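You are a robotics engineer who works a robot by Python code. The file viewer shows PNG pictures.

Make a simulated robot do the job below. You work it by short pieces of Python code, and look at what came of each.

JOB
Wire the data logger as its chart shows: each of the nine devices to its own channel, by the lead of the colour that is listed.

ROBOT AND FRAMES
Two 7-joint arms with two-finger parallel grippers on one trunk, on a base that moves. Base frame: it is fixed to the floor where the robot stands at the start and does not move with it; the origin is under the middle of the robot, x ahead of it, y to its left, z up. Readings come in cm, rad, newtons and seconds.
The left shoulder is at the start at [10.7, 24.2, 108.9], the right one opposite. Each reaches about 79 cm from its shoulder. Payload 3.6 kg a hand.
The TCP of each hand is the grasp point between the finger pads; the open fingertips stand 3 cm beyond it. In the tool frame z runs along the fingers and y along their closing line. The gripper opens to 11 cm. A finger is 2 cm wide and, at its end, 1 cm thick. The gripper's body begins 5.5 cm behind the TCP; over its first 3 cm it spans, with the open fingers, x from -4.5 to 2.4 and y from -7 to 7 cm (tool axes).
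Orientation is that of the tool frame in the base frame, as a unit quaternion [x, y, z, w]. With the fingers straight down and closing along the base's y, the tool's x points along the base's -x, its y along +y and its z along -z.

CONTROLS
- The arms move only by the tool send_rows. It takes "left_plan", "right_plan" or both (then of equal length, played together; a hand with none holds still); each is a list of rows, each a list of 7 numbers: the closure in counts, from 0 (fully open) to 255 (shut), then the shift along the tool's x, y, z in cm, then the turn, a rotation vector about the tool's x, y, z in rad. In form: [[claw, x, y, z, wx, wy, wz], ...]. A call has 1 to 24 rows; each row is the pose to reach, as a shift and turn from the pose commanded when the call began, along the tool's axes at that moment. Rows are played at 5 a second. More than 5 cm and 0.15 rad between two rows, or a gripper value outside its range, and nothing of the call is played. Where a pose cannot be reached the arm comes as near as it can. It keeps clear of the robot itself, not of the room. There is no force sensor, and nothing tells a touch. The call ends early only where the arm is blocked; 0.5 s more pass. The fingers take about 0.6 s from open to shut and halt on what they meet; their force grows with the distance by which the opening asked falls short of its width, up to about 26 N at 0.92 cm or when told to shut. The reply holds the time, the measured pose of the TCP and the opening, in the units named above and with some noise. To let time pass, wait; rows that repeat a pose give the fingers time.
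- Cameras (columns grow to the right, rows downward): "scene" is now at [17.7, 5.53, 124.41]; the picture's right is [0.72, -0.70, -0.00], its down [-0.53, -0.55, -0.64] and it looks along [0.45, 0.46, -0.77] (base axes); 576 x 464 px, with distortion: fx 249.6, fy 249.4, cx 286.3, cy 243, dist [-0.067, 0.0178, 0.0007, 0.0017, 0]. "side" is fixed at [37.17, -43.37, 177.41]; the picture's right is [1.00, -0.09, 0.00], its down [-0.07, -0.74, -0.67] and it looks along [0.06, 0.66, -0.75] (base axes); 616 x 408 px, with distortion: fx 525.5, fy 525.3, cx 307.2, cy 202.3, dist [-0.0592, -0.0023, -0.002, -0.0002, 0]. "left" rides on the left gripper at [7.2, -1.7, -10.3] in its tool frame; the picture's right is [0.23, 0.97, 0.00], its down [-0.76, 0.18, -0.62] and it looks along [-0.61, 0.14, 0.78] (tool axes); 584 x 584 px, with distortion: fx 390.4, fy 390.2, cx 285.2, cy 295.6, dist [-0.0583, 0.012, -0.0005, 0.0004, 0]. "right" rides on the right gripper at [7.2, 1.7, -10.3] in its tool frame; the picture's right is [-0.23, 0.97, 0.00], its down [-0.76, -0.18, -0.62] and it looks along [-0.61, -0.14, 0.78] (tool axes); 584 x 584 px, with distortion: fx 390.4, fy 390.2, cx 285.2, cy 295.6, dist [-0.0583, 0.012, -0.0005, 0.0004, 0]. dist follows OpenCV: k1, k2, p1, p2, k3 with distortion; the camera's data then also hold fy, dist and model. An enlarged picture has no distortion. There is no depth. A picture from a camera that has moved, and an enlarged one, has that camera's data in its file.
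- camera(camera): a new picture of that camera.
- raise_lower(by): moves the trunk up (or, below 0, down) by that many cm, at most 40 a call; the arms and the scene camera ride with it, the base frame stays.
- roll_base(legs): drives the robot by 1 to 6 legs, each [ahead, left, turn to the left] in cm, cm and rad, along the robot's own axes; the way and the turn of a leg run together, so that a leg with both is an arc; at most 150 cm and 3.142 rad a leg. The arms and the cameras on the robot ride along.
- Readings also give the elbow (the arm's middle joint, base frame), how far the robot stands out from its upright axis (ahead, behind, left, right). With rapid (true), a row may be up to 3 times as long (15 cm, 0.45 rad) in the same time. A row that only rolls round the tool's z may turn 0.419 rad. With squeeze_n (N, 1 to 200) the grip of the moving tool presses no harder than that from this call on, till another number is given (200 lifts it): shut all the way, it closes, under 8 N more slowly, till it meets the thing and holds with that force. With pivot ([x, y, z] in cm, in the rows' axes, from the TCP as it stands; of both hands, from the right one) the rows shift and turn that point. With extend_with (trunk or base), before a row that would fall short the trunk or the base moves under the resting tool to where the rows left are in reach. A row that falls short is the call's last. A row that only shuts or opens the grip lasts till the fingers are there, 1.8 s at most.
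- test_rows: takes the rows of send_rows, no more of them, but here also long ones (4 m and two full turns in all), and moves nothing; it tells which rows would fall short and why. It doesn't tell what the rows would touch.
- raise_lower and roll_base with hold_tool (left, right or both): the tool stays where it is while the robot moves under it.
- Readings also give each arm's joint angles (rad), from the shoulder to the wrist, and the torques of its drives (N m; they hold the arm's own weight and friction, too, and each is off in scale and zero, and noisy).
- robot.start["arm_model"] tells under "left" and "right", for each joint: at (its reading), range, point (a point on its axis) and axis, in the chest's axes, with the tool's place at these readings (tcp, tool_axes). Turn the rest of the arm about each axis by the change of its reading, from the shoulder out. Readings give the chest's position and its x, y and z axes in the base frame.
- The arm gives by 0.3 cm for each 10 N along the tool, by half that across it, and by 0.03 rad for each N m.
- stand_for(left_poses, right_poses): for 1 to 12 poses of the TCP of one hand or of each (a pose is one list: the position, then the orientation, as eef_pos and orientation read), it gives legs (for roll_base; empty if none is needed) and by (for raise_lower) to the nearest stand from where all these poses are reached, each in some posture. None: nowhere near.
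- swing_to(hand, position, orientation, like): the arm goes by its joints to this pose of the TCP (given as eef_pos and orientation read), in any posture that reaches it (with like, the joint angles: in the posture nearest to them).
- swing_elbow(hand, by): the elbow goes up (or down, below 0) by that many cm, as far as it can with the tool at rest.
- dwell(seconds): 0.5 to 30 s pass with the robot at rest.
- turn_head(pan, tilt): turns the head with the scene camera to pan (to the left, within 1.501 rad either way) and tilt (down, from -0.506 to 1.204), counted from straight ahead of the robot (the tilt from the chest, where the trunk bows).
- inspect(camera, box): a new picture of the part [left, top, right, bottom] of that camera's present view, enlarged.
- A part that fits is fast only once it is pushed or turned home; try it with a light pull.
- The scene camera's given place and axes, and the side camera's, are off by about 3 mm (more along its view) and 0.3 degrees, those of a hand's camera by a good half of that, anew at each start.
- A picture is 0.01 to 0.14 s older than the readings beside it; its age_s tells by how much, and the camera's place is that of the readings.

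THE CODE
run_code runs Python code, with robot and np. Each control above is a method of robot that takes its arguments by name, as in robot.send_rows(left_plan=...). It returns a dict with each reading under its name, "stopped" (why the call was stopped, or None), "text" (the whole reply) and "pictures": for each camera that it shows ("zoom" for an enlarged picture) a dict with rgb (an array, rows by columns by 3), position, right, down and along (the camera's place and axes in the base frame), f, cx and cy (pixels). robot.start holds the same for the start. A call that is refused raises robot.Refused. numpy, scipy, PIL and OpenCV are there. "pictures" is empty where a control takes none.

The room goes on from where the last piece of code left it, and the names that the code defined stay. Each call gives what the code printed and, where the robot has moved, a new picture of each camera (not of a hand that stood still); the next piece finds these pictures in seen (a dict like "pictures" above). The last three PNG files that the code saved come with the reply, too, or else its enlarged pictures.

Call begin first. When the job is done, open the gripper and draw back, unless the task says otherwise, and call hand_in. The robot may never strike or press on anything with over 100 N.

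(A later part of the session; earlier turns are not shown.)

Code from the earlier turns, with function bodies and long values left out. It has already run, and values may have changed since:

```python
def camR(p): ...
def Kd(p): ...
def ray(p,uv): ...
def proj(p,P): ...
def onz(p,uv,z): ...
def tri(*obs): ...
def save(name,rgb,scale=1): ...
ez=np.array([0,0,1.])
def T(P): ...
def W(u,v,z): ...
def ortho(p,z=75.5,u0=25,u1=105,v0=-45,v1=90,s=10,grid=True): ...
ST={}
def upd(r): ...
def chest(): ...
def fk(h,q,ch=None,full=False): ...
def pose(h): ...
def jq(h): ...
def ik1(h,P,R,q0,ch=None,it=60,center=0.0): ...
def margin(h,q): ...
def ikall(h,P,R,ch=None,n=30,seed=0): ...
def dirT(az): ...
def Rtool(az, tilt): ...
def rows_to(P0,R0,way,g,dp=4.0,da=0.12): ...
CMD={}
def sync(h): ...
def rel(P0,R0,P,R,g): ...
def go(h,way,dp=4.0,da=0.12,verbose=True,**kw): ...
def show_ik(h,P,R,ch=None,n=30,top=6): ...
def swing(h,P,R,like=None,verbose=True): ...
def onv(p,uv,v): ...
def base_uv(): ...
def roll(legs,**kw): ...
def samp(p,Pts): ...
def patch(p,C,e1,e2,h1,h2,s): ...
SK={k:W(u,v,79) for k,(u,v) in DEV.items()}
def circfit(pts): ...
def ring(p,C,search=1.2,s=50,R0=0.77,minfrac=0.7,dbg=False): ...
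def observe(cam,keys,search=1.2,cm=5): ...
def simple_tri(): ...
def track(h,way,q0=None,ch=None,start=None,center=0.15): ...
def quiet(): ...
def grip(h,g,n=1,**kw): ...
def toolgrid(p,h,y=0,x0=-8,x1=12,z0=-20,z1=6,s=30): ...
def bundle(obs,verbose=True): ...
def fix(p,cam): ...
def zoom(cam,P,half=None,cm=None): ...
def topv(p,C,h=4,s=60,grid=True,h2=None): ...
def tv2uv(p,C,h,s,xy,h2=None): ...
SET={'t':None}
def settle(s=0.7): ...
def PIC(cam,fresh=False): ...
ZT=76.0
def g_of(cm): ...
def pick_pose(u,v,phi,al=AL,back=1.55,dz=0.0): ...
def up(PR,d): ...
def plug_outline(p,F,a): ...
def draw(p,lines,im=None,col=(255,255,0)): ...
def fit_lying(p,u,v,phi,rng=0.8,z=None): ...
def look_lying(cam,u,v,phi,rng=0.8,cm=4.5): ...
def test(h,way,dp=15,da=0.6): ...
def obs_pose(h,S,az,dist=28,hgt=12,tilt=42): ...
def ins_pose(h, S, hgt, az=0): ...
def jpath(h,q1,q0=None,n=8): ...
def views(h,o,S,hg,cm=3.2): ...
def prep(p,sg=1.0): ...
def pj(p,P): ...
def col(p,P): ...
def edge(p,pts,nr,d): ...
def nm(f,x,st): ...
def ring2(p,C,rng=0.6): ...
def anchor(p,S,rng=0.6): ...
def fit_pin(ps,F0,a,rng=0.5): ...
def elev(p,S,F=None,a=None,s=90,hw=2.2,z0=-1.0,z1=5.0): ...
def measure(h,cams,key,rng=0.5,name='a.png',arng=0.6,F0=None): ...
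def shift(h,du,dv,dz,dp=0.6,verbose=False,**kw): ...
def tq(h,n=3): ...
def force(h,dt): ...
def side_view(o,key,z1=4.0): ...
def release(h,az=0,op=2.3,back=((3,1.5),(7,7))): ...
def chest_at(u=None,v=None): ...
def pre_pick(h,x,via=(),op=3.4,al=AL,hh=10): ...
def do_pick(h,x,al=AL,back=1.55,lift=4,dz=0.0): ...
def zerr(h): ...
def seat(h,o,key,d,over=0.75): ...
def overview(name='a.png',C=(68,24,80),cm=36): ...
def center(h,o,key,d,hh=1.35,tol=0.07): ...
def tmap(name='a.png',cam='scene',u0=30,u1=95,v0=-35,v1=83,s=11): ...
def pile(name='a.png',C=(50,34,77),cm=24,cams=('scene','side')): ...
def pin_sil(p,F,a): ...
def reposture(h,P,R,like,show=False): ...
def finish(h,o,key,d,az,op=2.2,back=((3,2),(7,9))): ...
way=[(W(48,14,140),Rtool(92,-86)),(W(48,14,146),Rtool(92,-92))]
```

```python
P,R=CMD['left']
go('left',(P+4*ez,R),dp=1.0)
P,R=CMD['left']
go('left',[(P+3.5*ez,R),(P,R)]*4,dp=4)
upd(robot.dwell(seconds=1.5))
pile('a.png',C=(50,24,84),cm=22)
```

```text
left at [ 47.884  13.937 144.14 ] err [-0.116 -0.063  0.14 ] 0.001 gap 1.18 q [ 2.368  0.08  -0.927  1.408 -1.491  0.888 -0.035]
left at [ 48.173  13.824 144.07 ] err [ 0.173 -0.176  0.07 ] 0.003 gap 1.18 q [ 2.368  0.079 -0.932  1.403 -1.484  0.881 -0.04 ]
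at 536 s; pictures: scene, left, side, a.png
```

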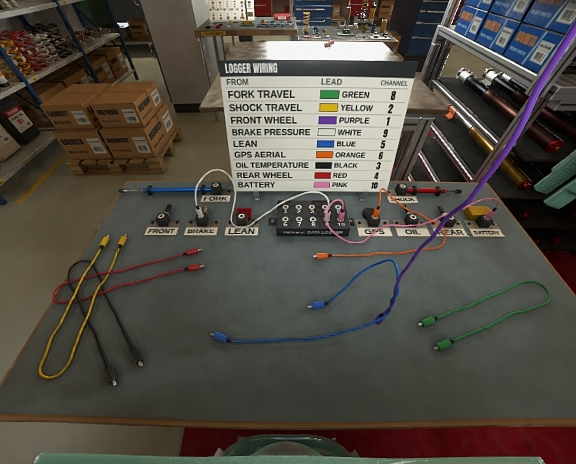

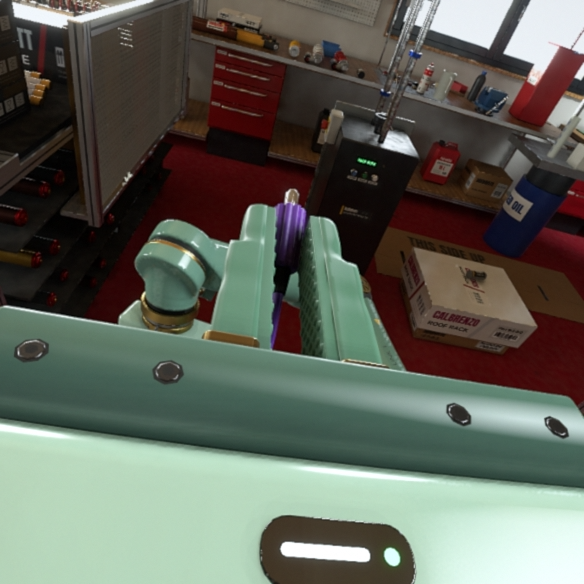

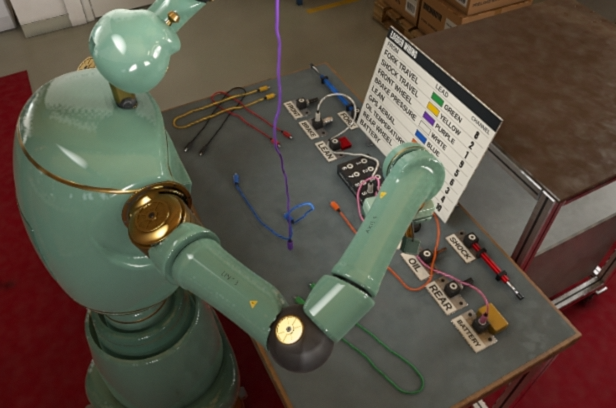

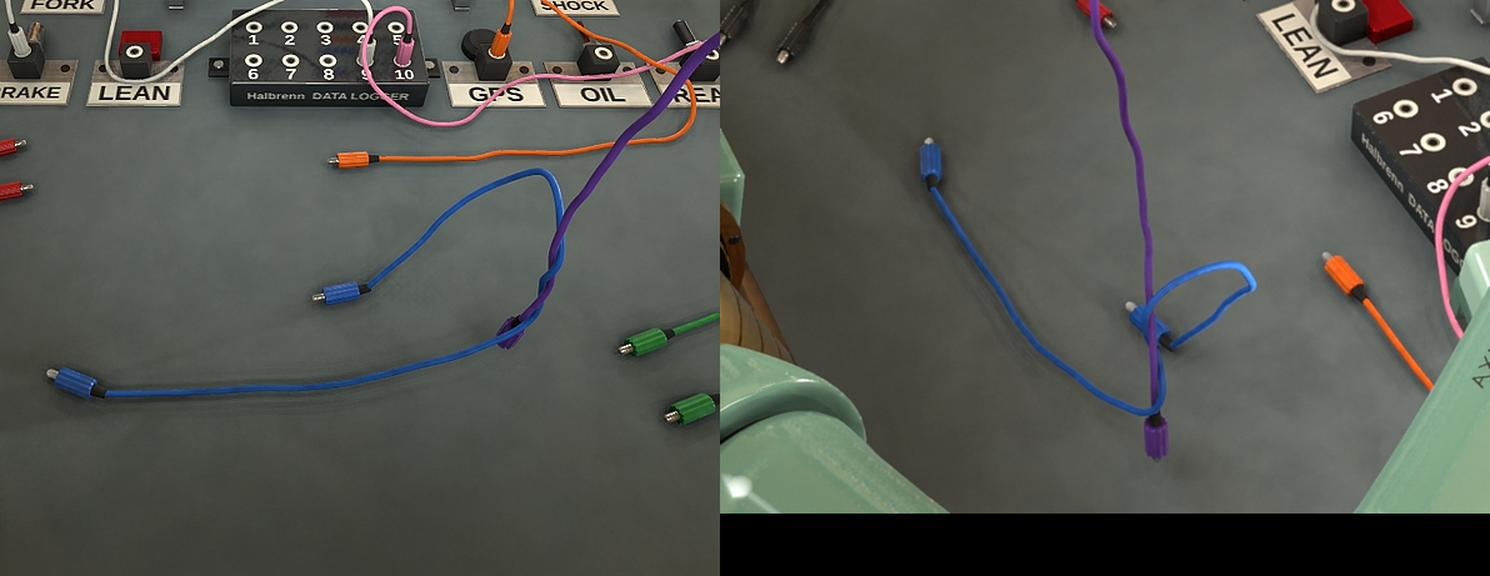

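```python
way=[(W(50,17,137),Rtool(92,-82)),(W(66,44,118),Rtool(110,-62))]
print(track('left',way))
go('left',way,dp=1.0)
upd(robot.dwell(seconds=1))
tmap('a.png',u0=34,u1=72,v0=0,v1=56,s=18)
```

```text
(array([ 1.912,  0.898, -1.069,  1.752, -1.435,  1.268, -0.653]), 0.55, np.float64(111.5), np.float64(0.0))
left at [ 66.03   44.032 118.2  ] err [0.03  0.032 0.2  ] 0.005 gap 1.18 q [ 1.909  0.904 -1.073  1.754 -1.435  1.267 -0.656]
at 549 s; pictures: scene, left, side, a.png
```

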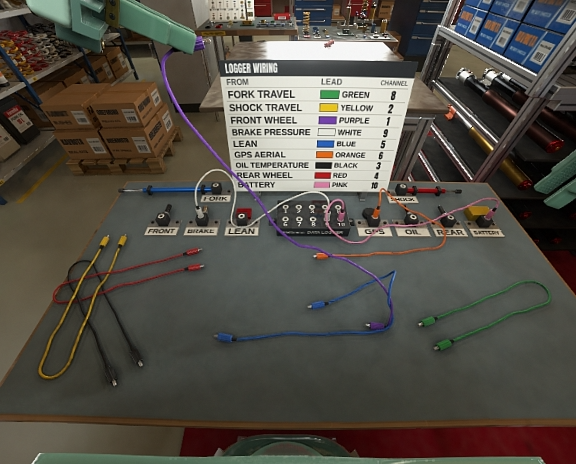

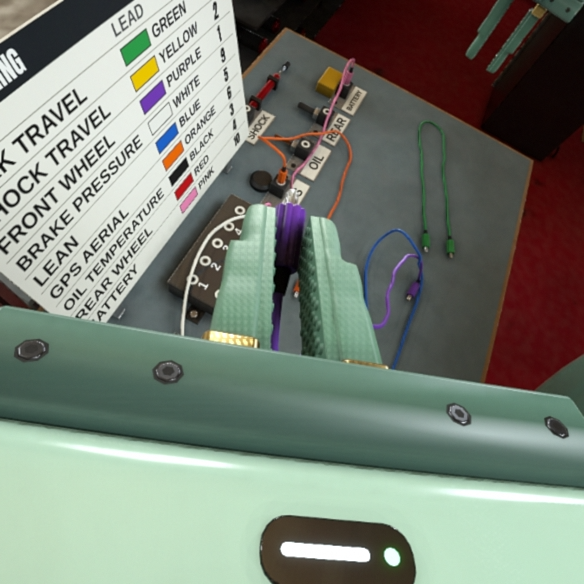

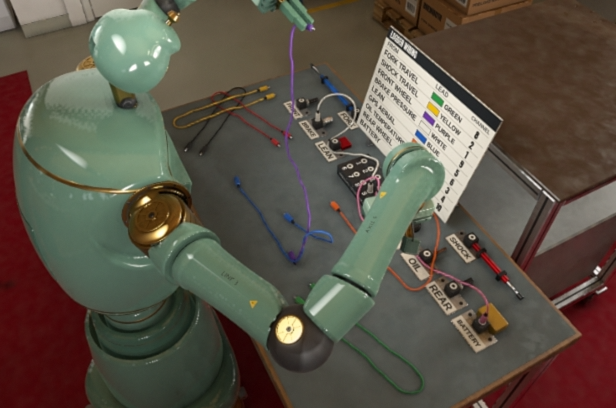

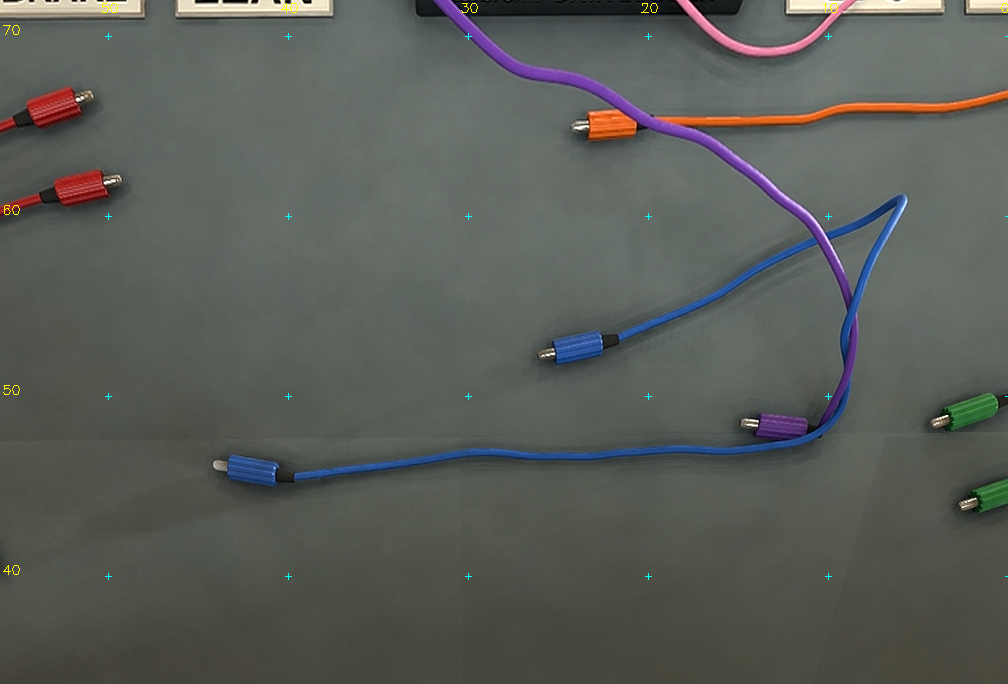

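```python
Rg=Rtool(90,0);Pg=W(46.75,26,ZT+3.0+0.05)
way=[(W(50,4,102),Rtool(85,5)),(W(45,26,100),Rg),(Pg+W(-0.5,0,6),Rg)]
print(track('right',way+[(Pg,Rg)]))
for P,R in way: print(T(P))
o=show_ik('right',Pg,Rg,top=4)
r=test('right',way+[(Pg,Rg)])
```

```text
(array([ 1.535,  0.374, -1.667,  2.167, -2.514,  1.894,  2.778]), 0.16, np.float64(99.4), np.float64(0.0))
[ 50.   4. 102.]
[ 45.  26. 100.]
[46.25 26.   85.05]
right [ 1.581  0.369 -1.71   2.167  1.833 -1.833  0.836] m 0.35 elbow [ 51.  -2. 101.] wrist [47. 26. 98.]
right [ 1.523  0.375 -1.656  2.167 -2.528  1.91   2.766] m 0.24 elbow [51. -3. 99.] wrist [47. 26. 98.]
right [ 0.986  0.287 -1.152  2.167  2.768  2.842  1.83 ] m 0.02 elbow [44. -0. 86.] wrist [47. 26. 98.]
every row is in reach
at 549 s; pictures: scene, side
```

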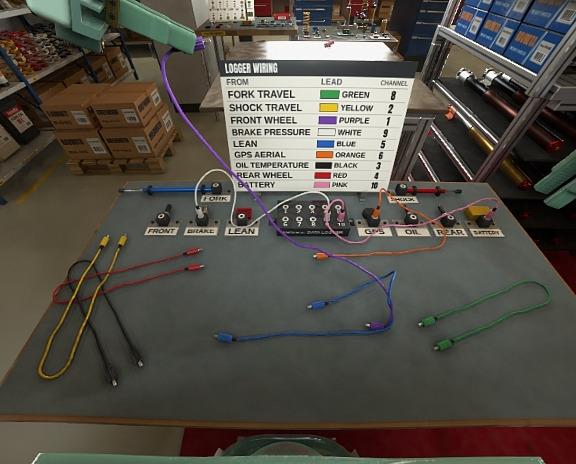

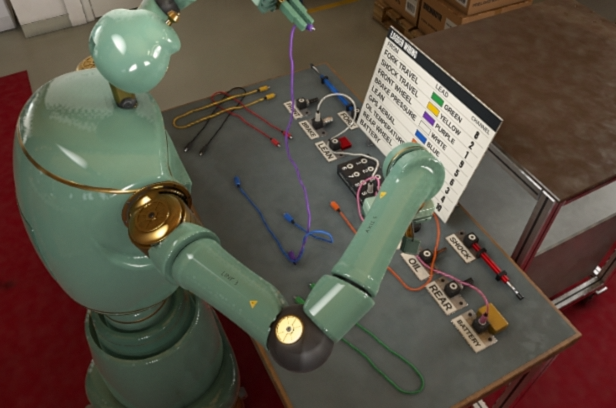

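```python
grip('right',g_of(2.6))
go('right',way,dp=3)
z=zoom('right',W(46.7,26,76.25),cm=5);save('a.png',topv(z,W(46.7,26,76.25),4,50))
go('right',(Pg,Rg),dp=1)
grip('right',255,n=2)
pile('b.png',C=(52,22,82),cm=18)
```

```text
right grip 194 gap 2.65
right at [46.25  25.919 84.94 ] err [ 0.    -0.081 -0.11 ] 0.005 gap 2.65 q [ 1.756  0.363 -1.655  2.244 -2.281  1.852  2.873]
right at [46.857 26.013 79.26 ] err [0.107 0.013 0.21 ] 0.005 gap 2.65 q [ 1.646  0.36  -1.758  2.173 -2.402  1.766  2.873]
right grip 255 gap 0.35
at 559 s; pictures: scene, right, side, a.png, b.png
```

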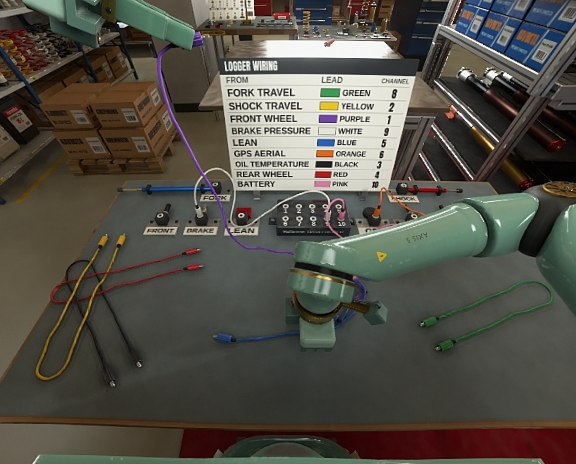

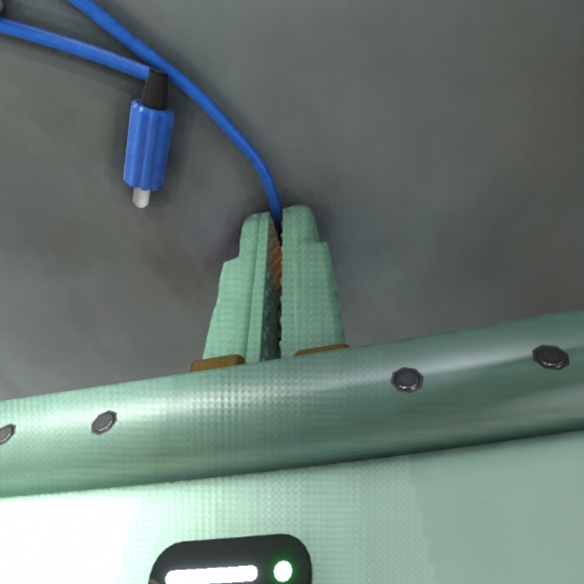

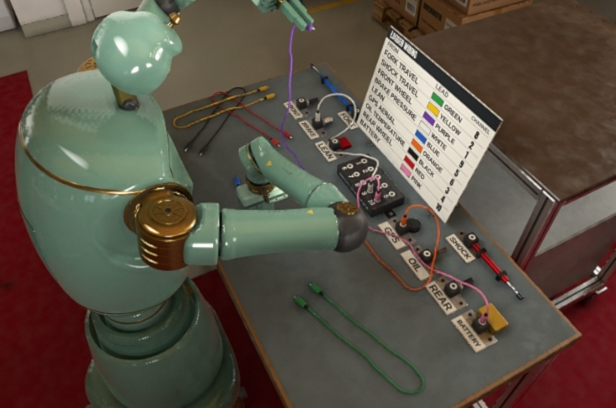

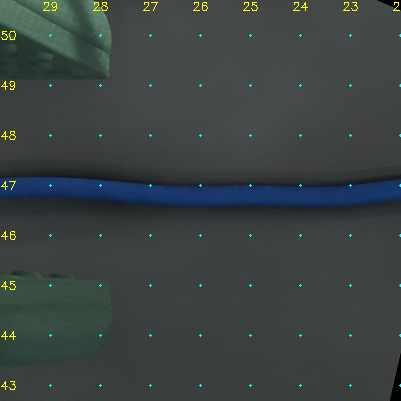

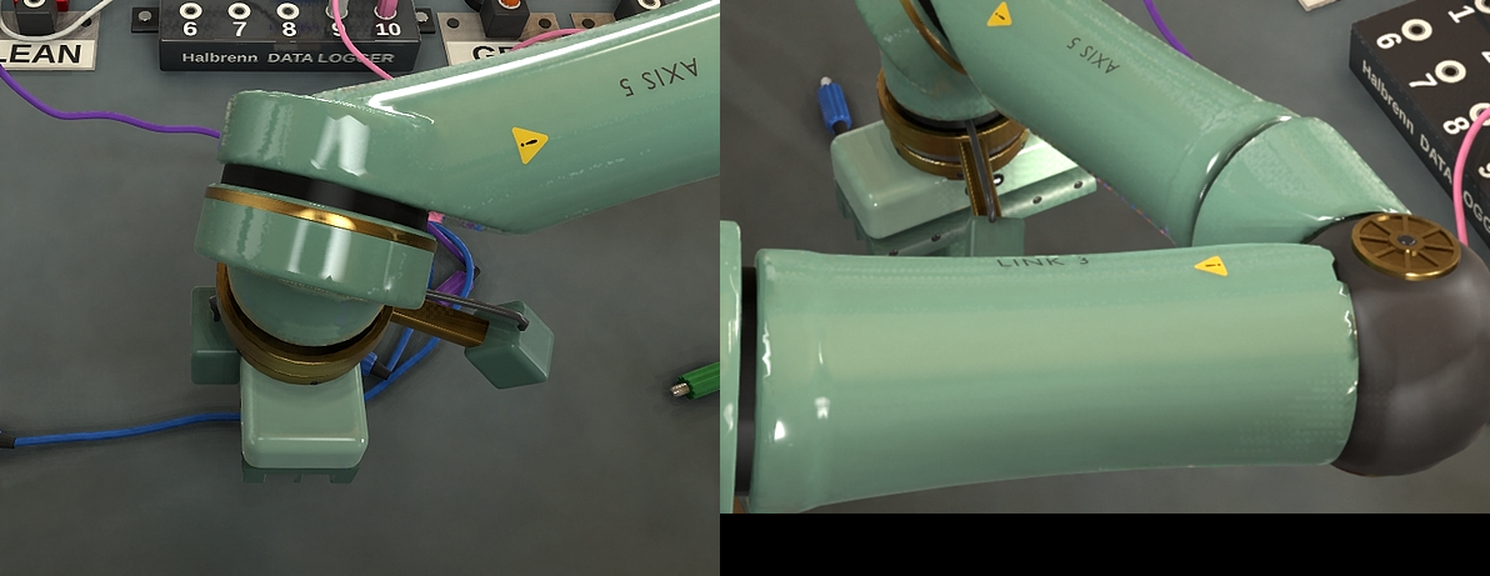

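```python
way=[(W(66,66,118),Rtool(130,-62))]
print(track('left',way))
go('left',way,dp=1.0)
pile('a.png',C=(56,36,80),cm=22)
```

```text
(array([ 1.902,  1.31 , -1.018,  1.629, -1.421,  1.443, -0.872]), 0.75, np.float64(110.0), np.float64(0.0))
left at [ 65.994  66.024 118.03 ] err [-0.006  0.024  0.03 ] 0.007 gap 1.18 q [ 1.911  1.321 -1.052  1.639 -1.408  1.422 -0.873]
at 566 s; pictures: scene, left, side, a.png
```

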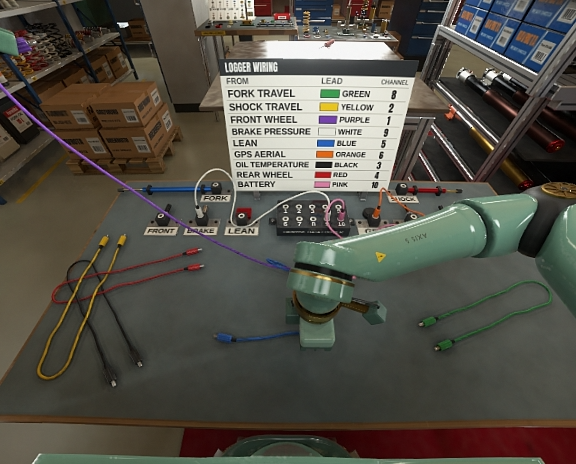

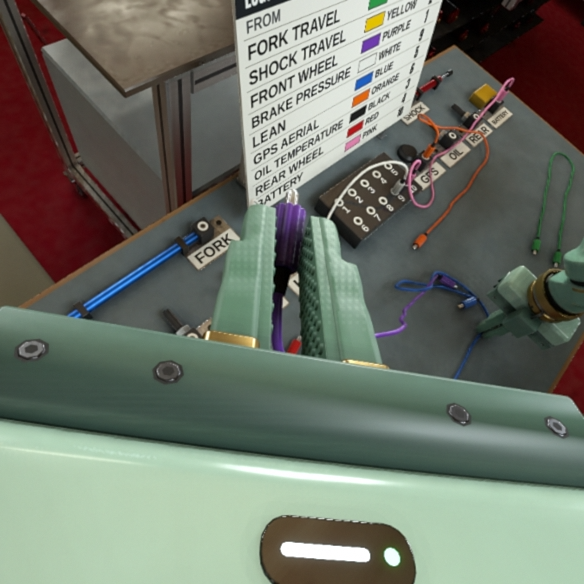

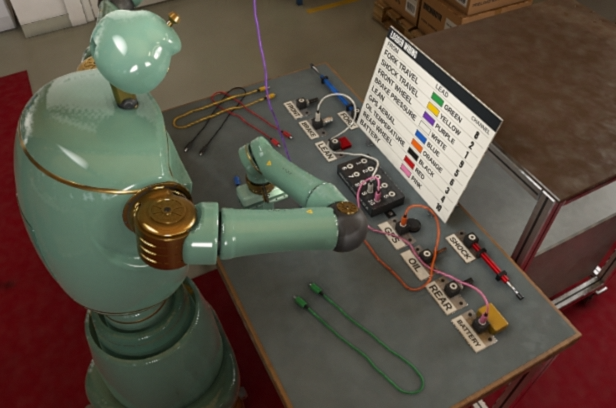

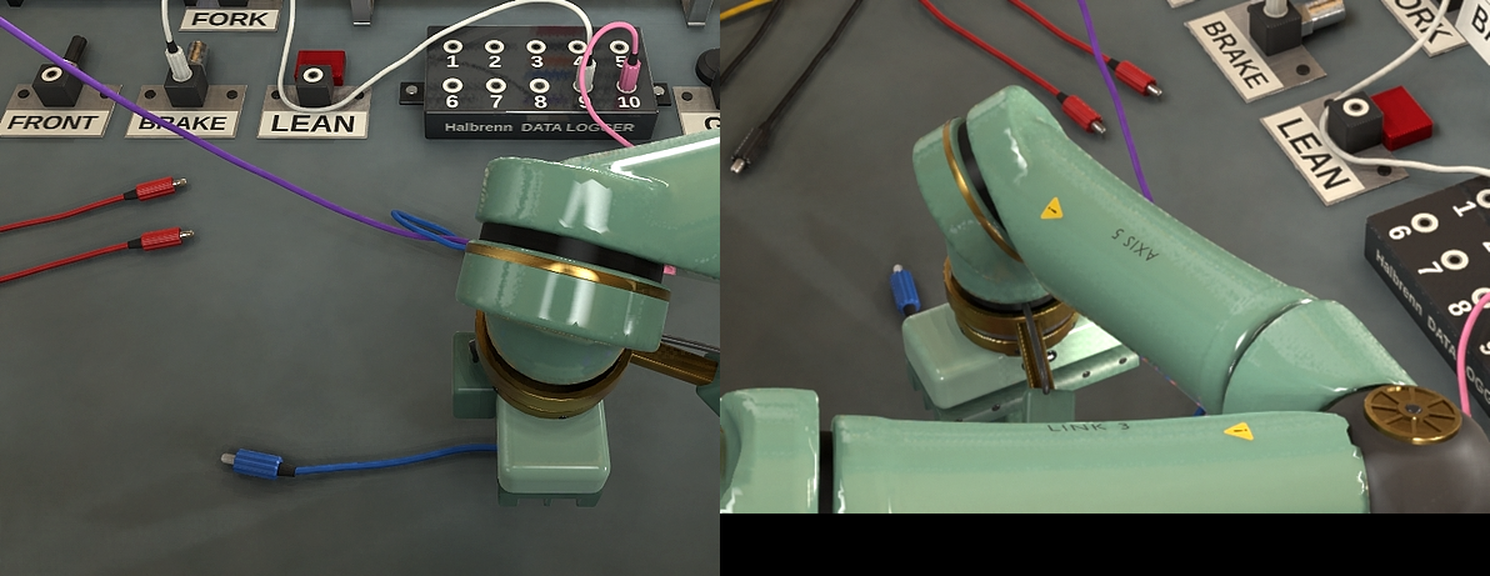

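```python
way=[(Pg+W(0,0,0.6),Rg),(Pg+W(-1,-16,0.6),Rg)]
print(track('right',way))
go('right',way,dp=1.0)
z=zoom('left',W(54,22,78),cm=16);z2=zoom('scene',W(54,26,78),cm=18)
save('a.png',np.clip(z['rgb']*1.3,0,255));save('b.png',np.clip(z2['rgb']*1.3,0,255))
```

```text
(array([ 1.52 ,  0.989, -1.644,  2.461, -2.501,  1.809,  2.502]), 0.05, np.float64(100.2), np.float64(0.0))
right at [45.713 10.031 79.63 ] err [-0.037  0.031 -0.02 ] 0.002 gap 0.35 q [ 1.698  0.963 -1.862  2.457 -2.426  1.655  2.615]
at 571 s; pictures: scene, right, side, a.png, b.png
```

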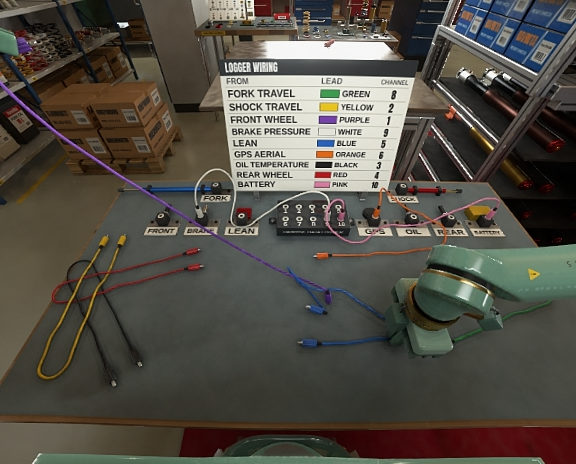

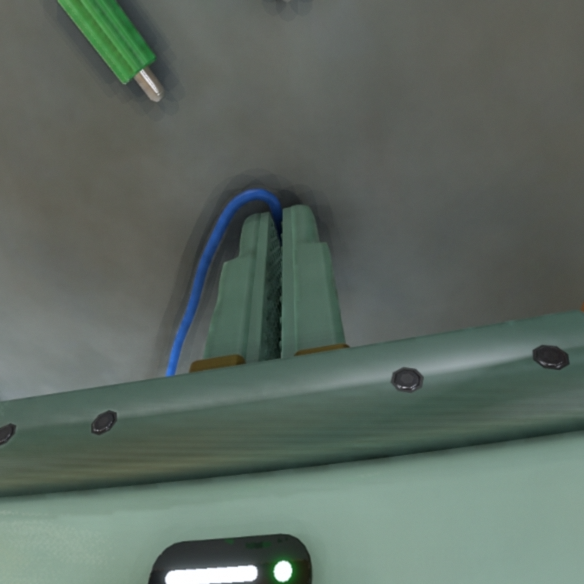

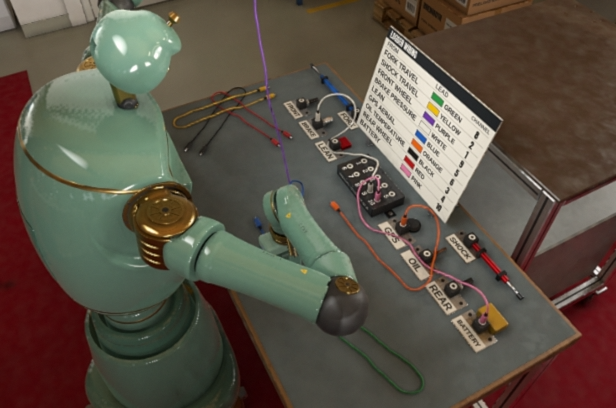

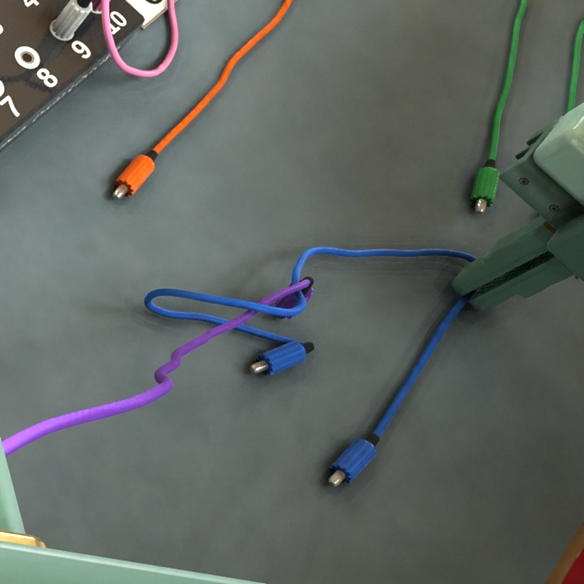

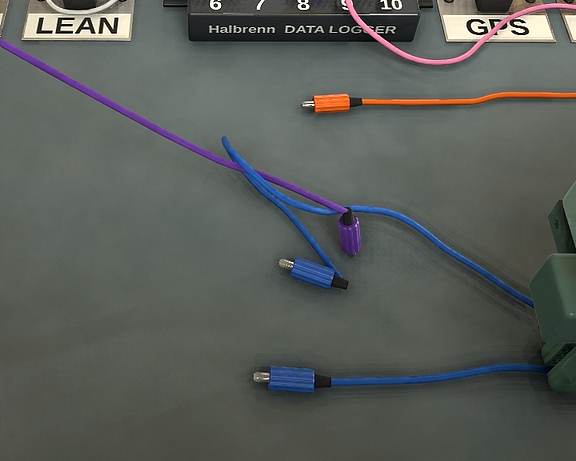

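```python
go('left',[(W(67,72,123),Rtool(132,-65))],dp=0.7)
z=zoom('left',W(54,26,78),cm=16);z2=zoom('scene',W(54,30,78),cm=18)
save('a.png',np.clip(z['rgb']*1.3,0,255));save('b.png',np.clip(z2['rgb']*1.3,0,255))
```

```text
left at [ 67.032  71.881 122.96 ] err [ 0.032 -0.119 -0.04 ] 0.004 gap 1.18 q [ 2.021  1.253 -1.028  1.353 -1.473  1.625 -1.049]
at 574 s; pictures: scene, left, side, a.png, b.png
```

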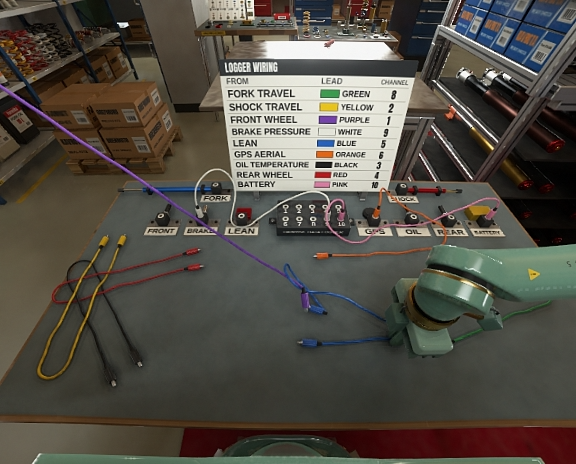

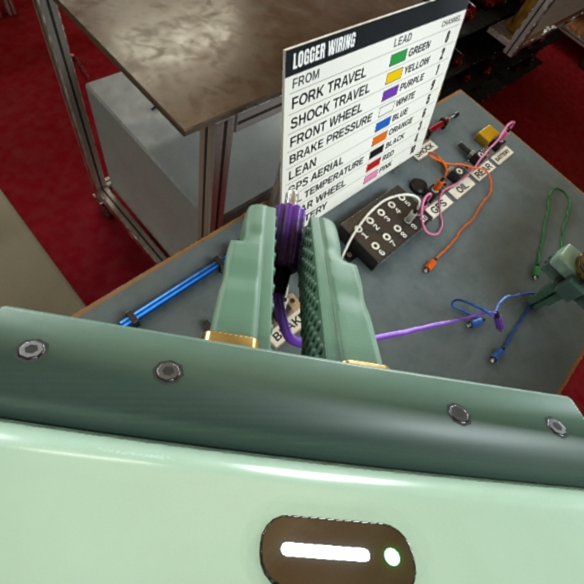

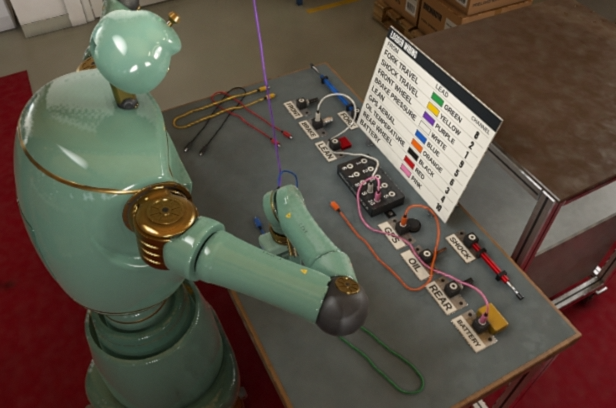

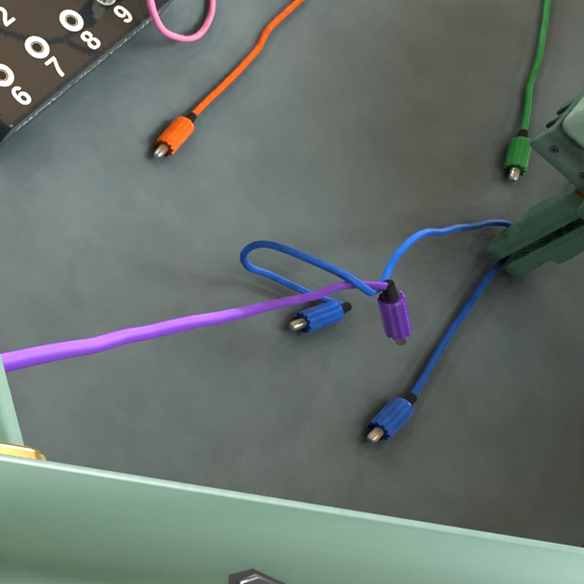

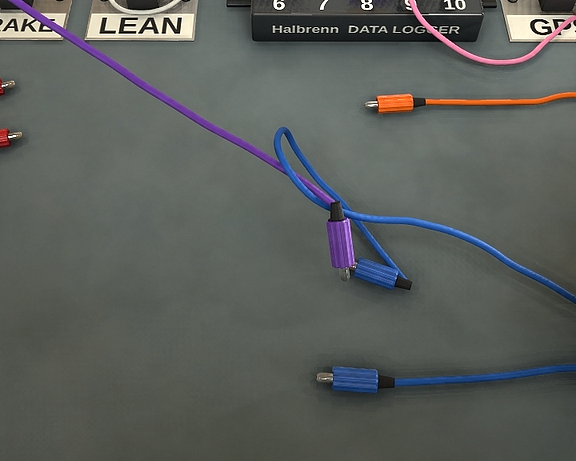

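```python
way=[(W(64,62,126),Rtool(125,-68)),(W(60,46,136),Rtool(110,-80)),(W(56,30,142),Rtool(98,-88)),(W(56,30,149),Rtool(98,-94))]
print(track('left',way))
go('left',way[:3],dp=1.2)
z2=zoom('scene',W(53,26,82),cm=16);save('a.png',np.clip(z2['rgb']*1.3,0,255))
go('left',way[3],dp=0.7)
z2=zoom('scene',W(53,26,82),cm=16);save('b.png',np.clip(z2['rgb']*1.3,0,255))
```

```text
(array([ 2.283,  0.342, -0.76 ,  1.32 , -1.397,  1.069, -0.322]), 0.68, np.float64(111.8), np.float64(0.0))
left at [ 55.985  29.899 142.14 ] err [-0.015 -0.101  0.14 ] 0.004 gap 1.18 q [ 2.162  0.471 -0.84   1.578 -1.377  1.014 -0.265]
left at [ 56.009  29.987 148.98 ] err [ 0.009 -0.013 -0.02 ] 0.003 gap 1.18 q [ 2.269  0.375 -0.799  1.365 -1.356  1.023 -0.307]
at 589 s; pictures: scene, left, side, a.png, b.png
```

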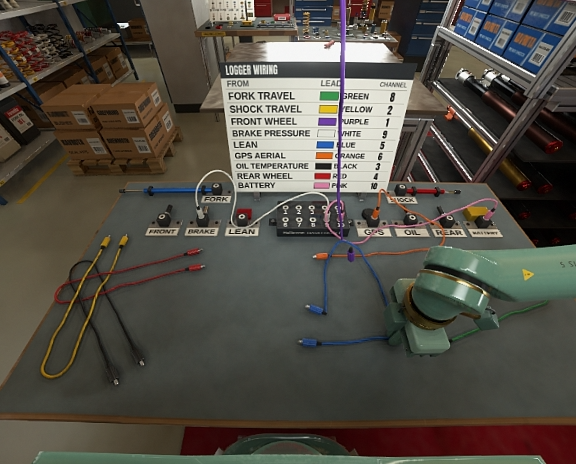

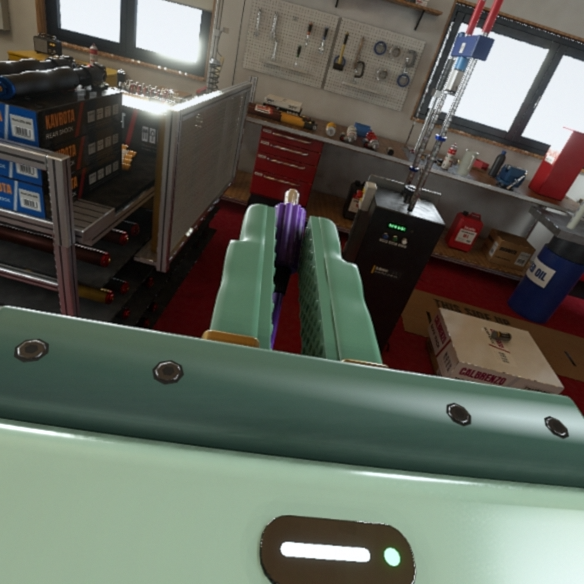

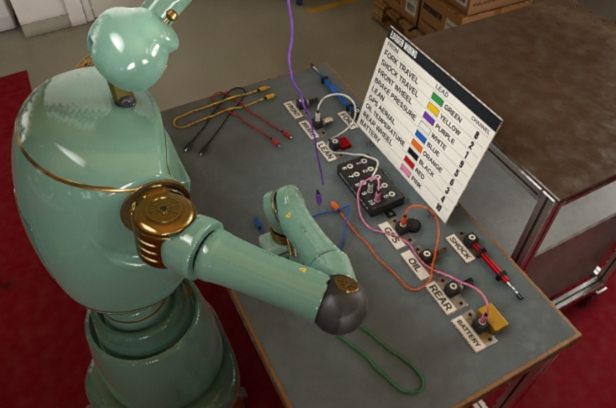

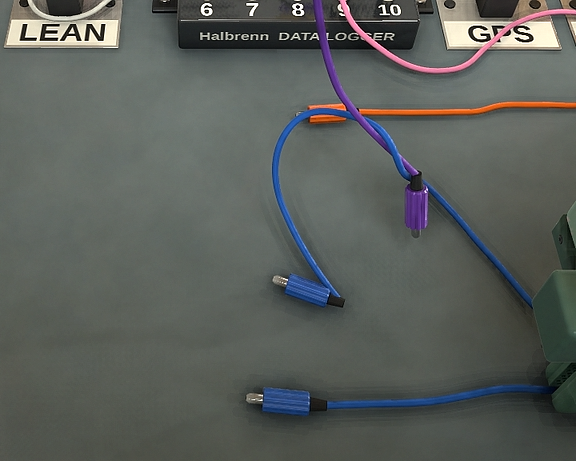

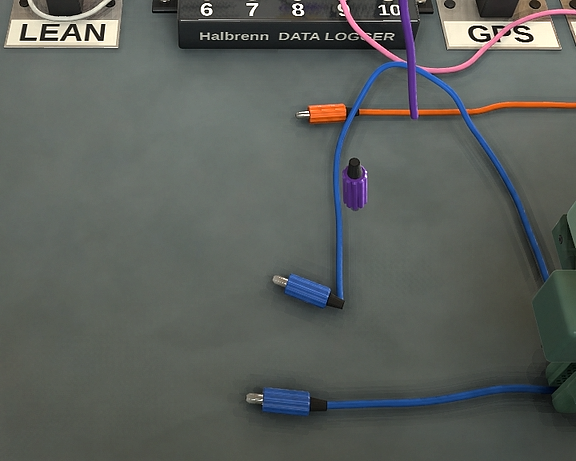

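```python
go('right',(Pg+W(-1,-16,0.1),Rg),verbose=False)
grip('right',g_of(2.0),n=2)
go('right',[(Pg+W(0,-16,8),Rg),(W(54,-4,100),Rtool(85,10)),(W(58,-8,104),Rtool(80,12))],dp=2.5)
go('left',[(W(58,33,147),Rtool(100,-92))],dp=0.4)
upd(robot.dwell(seconds=20))
pts=[]
for i in range(4):
    upd(robot.dwell(seconds=0.5));SET['t']=ST['time'];pts.append(zoom('scene',W(56,32,82),cm=14)['rgb'])
save('a.png',np.hstack(pts),0.6)
```

```text
right grip 208 gap 2.06
right at [ 58.125  -7.741 104.1  ] err [0.125 0.259 0.1  ] 0.003 gap 2.06 q [ 2.168  1.3   -1.562  1.806 -1.991  2.169  1.564]
left at [ 58.129  33.053 147.02 ] err [0.129 0.053 0.02 ] 0.005 gap 1.18 q [ 2.206  0.452 -0.799  1.398 -1.34   1.075 -0.382]
at 623 s; pictures: scene, right, left, side, a.png
```

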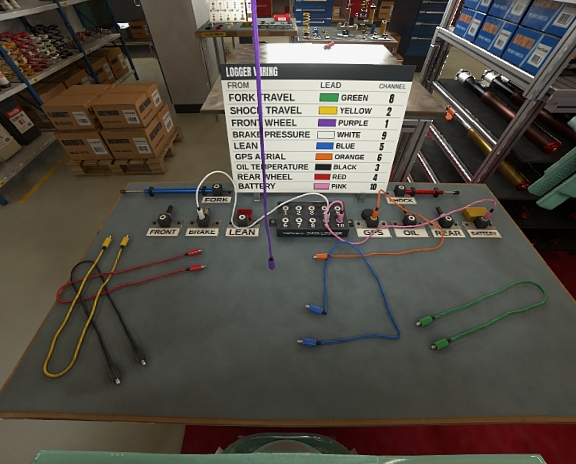

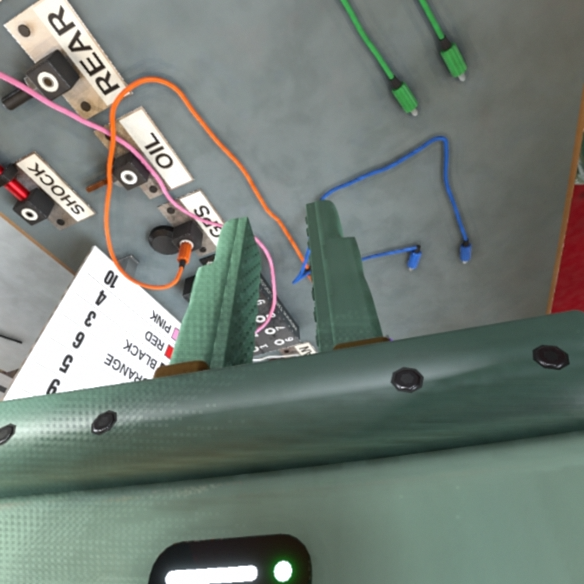

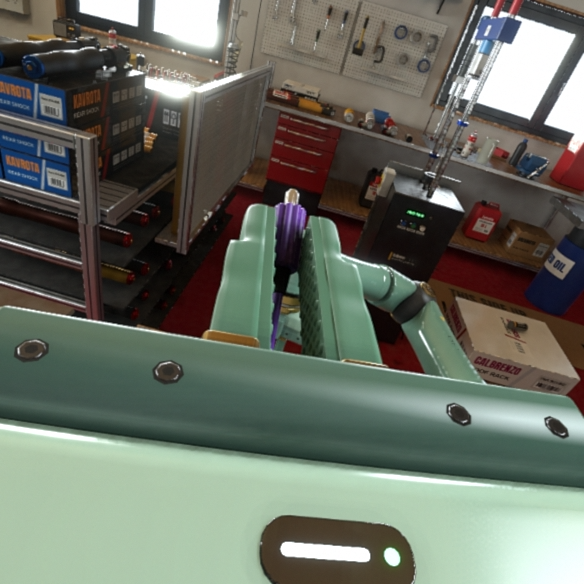

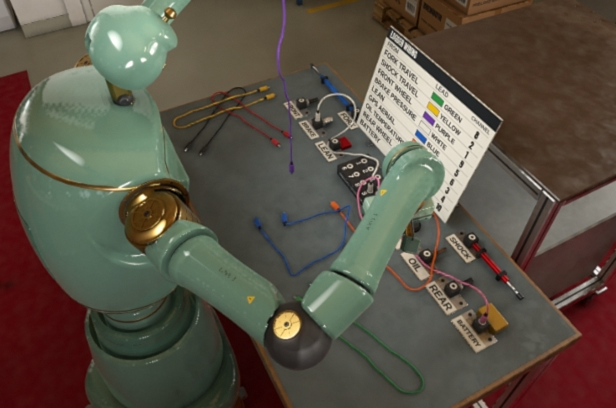

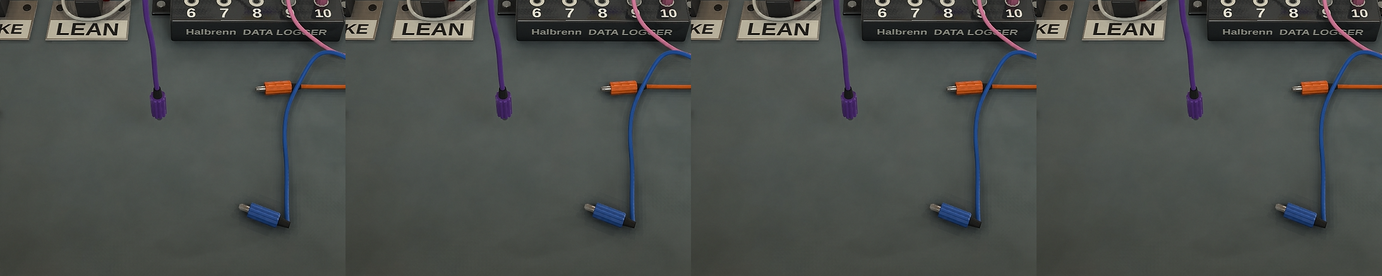

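```python
way=[(W(58,36,139),Rtool(100,-85)),(W(59,56,130),Rtool(112,-68)),(W(60,74,115),Rtool(105,-35)),(W(61,70,101),Rtool(55,8)),(W(66,63,93),Rtool(10,35))]
print(track('left',way+[ins_pose('left',SK['FRONT'],0,8)]))
go('left',way[0],dp=0.7)
go('left',way[1:],dp=1.6,da=0.1);overview('b.png',(66,48,80),cm=28)
```

```text
(array([ 1.82 ,  0.956, -1.926,  1.745, -2.538,  1.086, -2.2  ]), 0.31, np.float64(108.1), np.float64(0.0))
left at [ 58.028  35.909 138.92 ] err [ 0.028 -0.091 -0.08 ] 0.005 gap 1.18 q [ 2.07   0.623 -0.81   1.63  -1.328  1.121 -0.401]
left at [65.97 62.96 92.95] err [-0.03 -0.04 -0.05] 0.003 gap 1.18 q [ 1.815  1.194 -1.6    2.126 -2.595  1.534 -2.402]
at 639 s; pictures: scene, left, side, b.png
```

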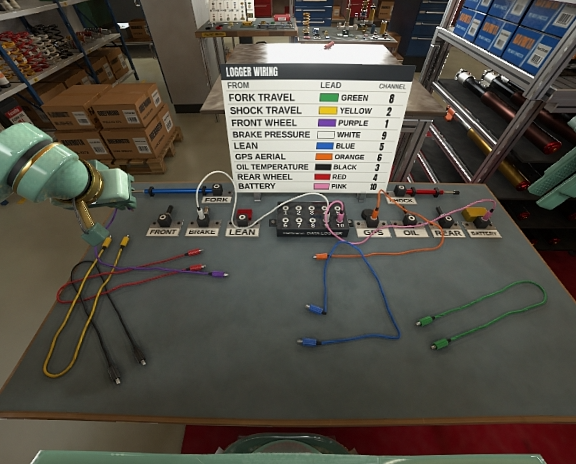

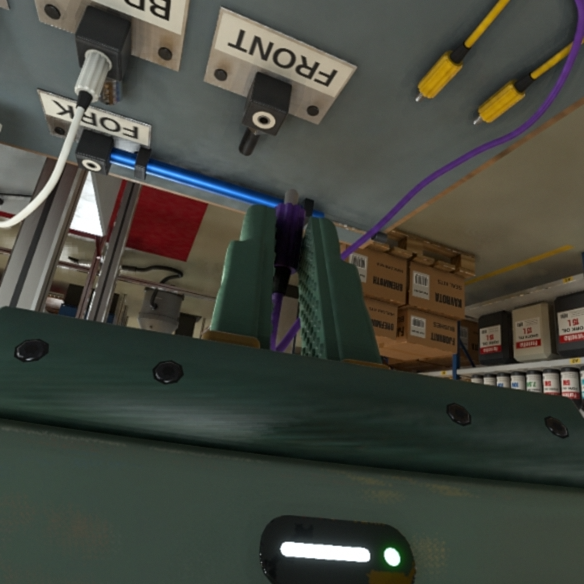

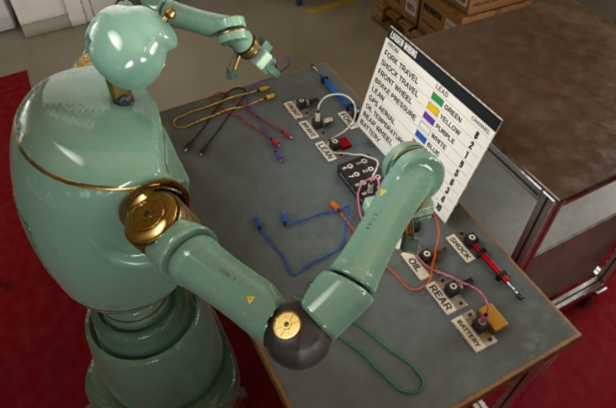

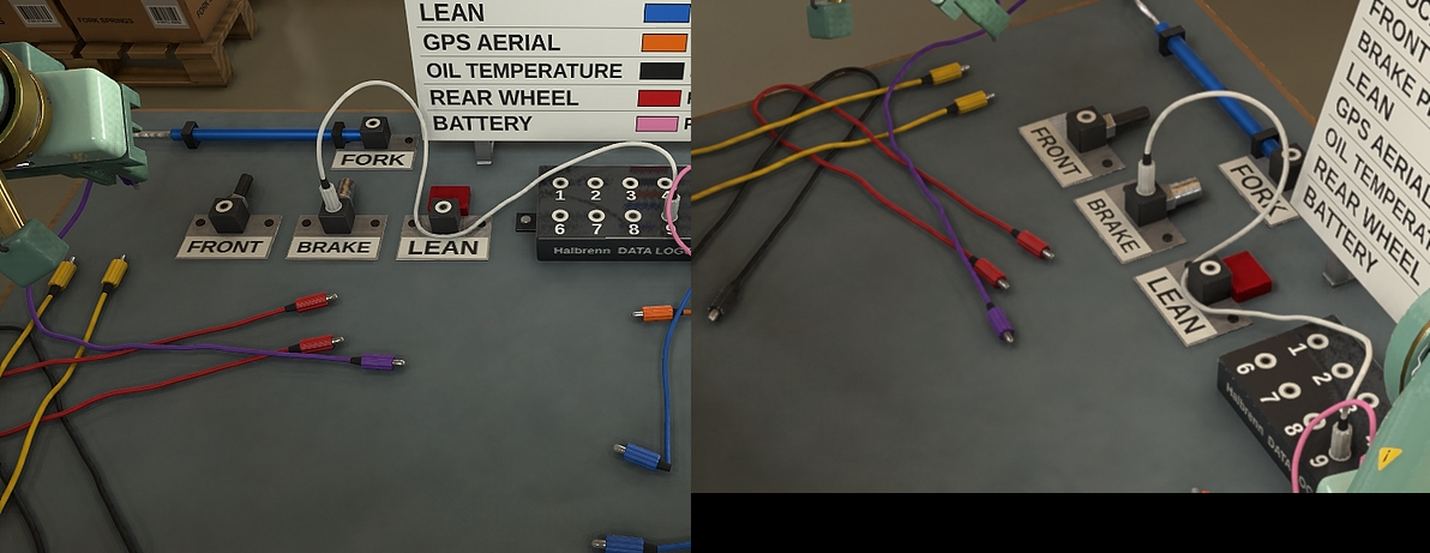

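```python
grip('right',0)
OP=obs_pose('right',SK['FRONT'],70,33,19,40);way=[(W(62,20,104),Rtool(72,30)),OP];print(track('right',way),T(OP[0]))
go('left',[ins_pose('left',SK['FRONT'],7,5),ins_pose('left',SK['FRONT'],2.5,5)],dp=1.5)
go('right',way)
d=measure('left',['left','right'],'FRONT')
```

```text
right grip 0 gap 11.0
(array([ 1.581,  0.085, -1.222,  1.347, -2.231,  1.334,  2.729]), 0.26, np.float64(102.7), np.float64(0.0)) [69.895 42.691 94.568]
left at [73.436 62.761 85.1  ] err [-0.114  0.047  0.066] 0.002 gap 1.18 q [ 1.665  1.014 -1.642  1.77  -2.552  1.208 -2.429]
right at [69.762 42.864 94.48 ] err [-0.133  0.173 -0.088] 0.004 gap 11.0 q [ 1.723  0.117 -1.429  1.353 -2.007  1.147  2.833]
offset [-0.17 -0.02  2.68] score 1.07 model [-0.1   0.12  2.49] anch [(array([-0.28, -0.1 ,  0.  ]), np.float64(1.009), np.float64(2.47)), (array([-0.12, -0.26,  0.  ]), np.float64(1.008), np.float64(2.19))]
at 647 s; pictures: scene, right, left, side, a.png
```

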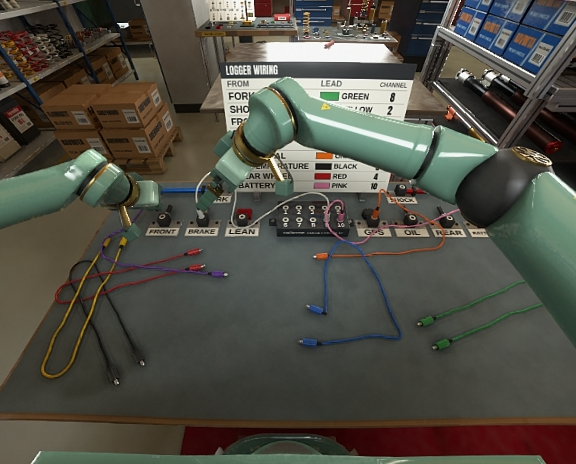

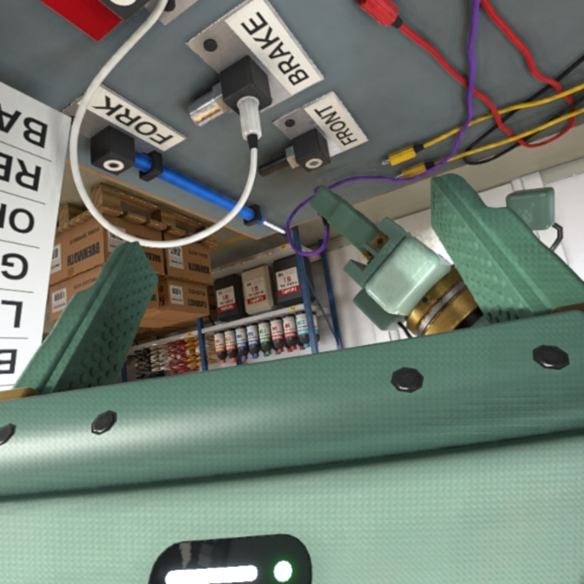

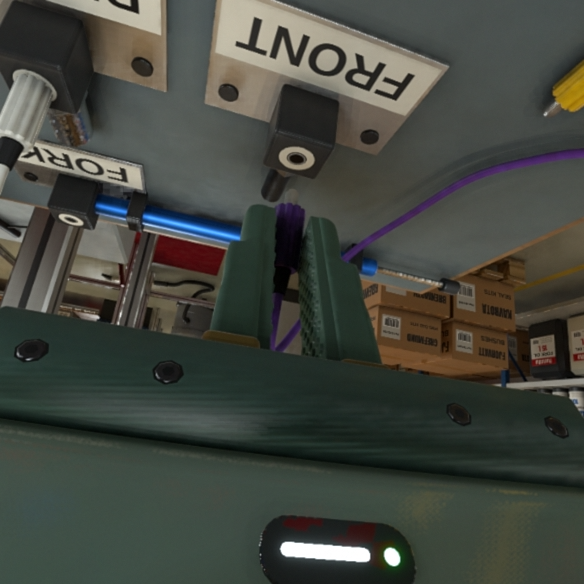

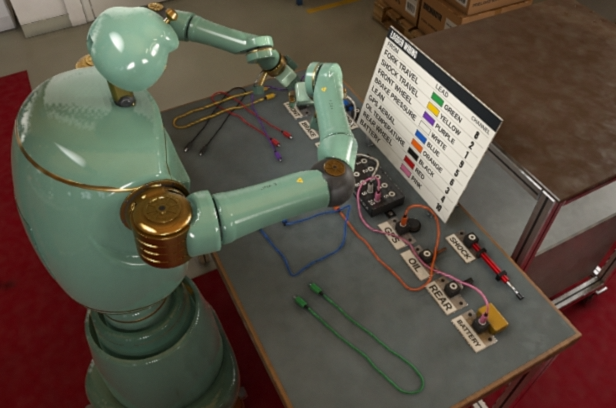

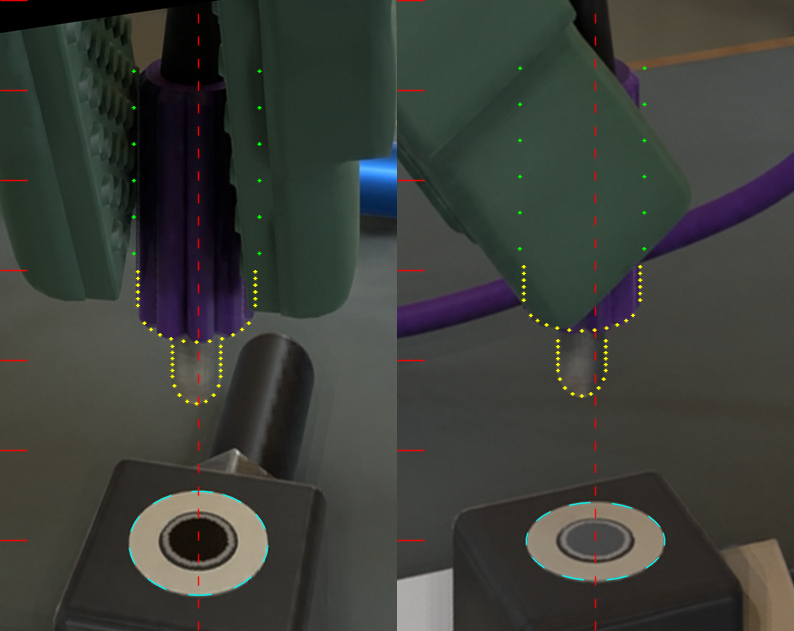

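```python
finish('left','right','FRONT',d,5)
```

```text
offset [ 0.04 -0.11  1.31] score 1.15 model [0.09 0.07 1.03] anch [(array([-0.02, -0.06,  0.  ]), np.float64(1.004), np.float64(2.15)), (array([-0.11, -0.25,  0.  ]), np.float64(1.01), np.float64(1.85))]
offset [0.04 0.04 1.37] score 1.12 model [0.24 0.1  1.16] anch [(array([-0.09,  0.06,  0.  ]), np.float64(0.998), np.float64(2.15)), (array([-0.11, -0.25,  0.  ]), np.float64(1.01), np.float64(1.92))]
 asked 0.45 face at 0.66 gap 1.18
 asked -0.55 face at 0.06 gap 1.18
 asked -0.75 face at 0.05 gap 1.18
 asked 0.20 face at 0.13 gap 1.18
SEATED
left grip 203 gap 2.31
left at [66.691 62.278 91.48 ] err [0.018 0.092 0.02 ] 0.003 gap 2.31 q [ 1.787  1.19  -1.606  2.108 -2.571  1.436 -2.438]
at 660 s; pictures: scene, left, side, b.png, a.png
```

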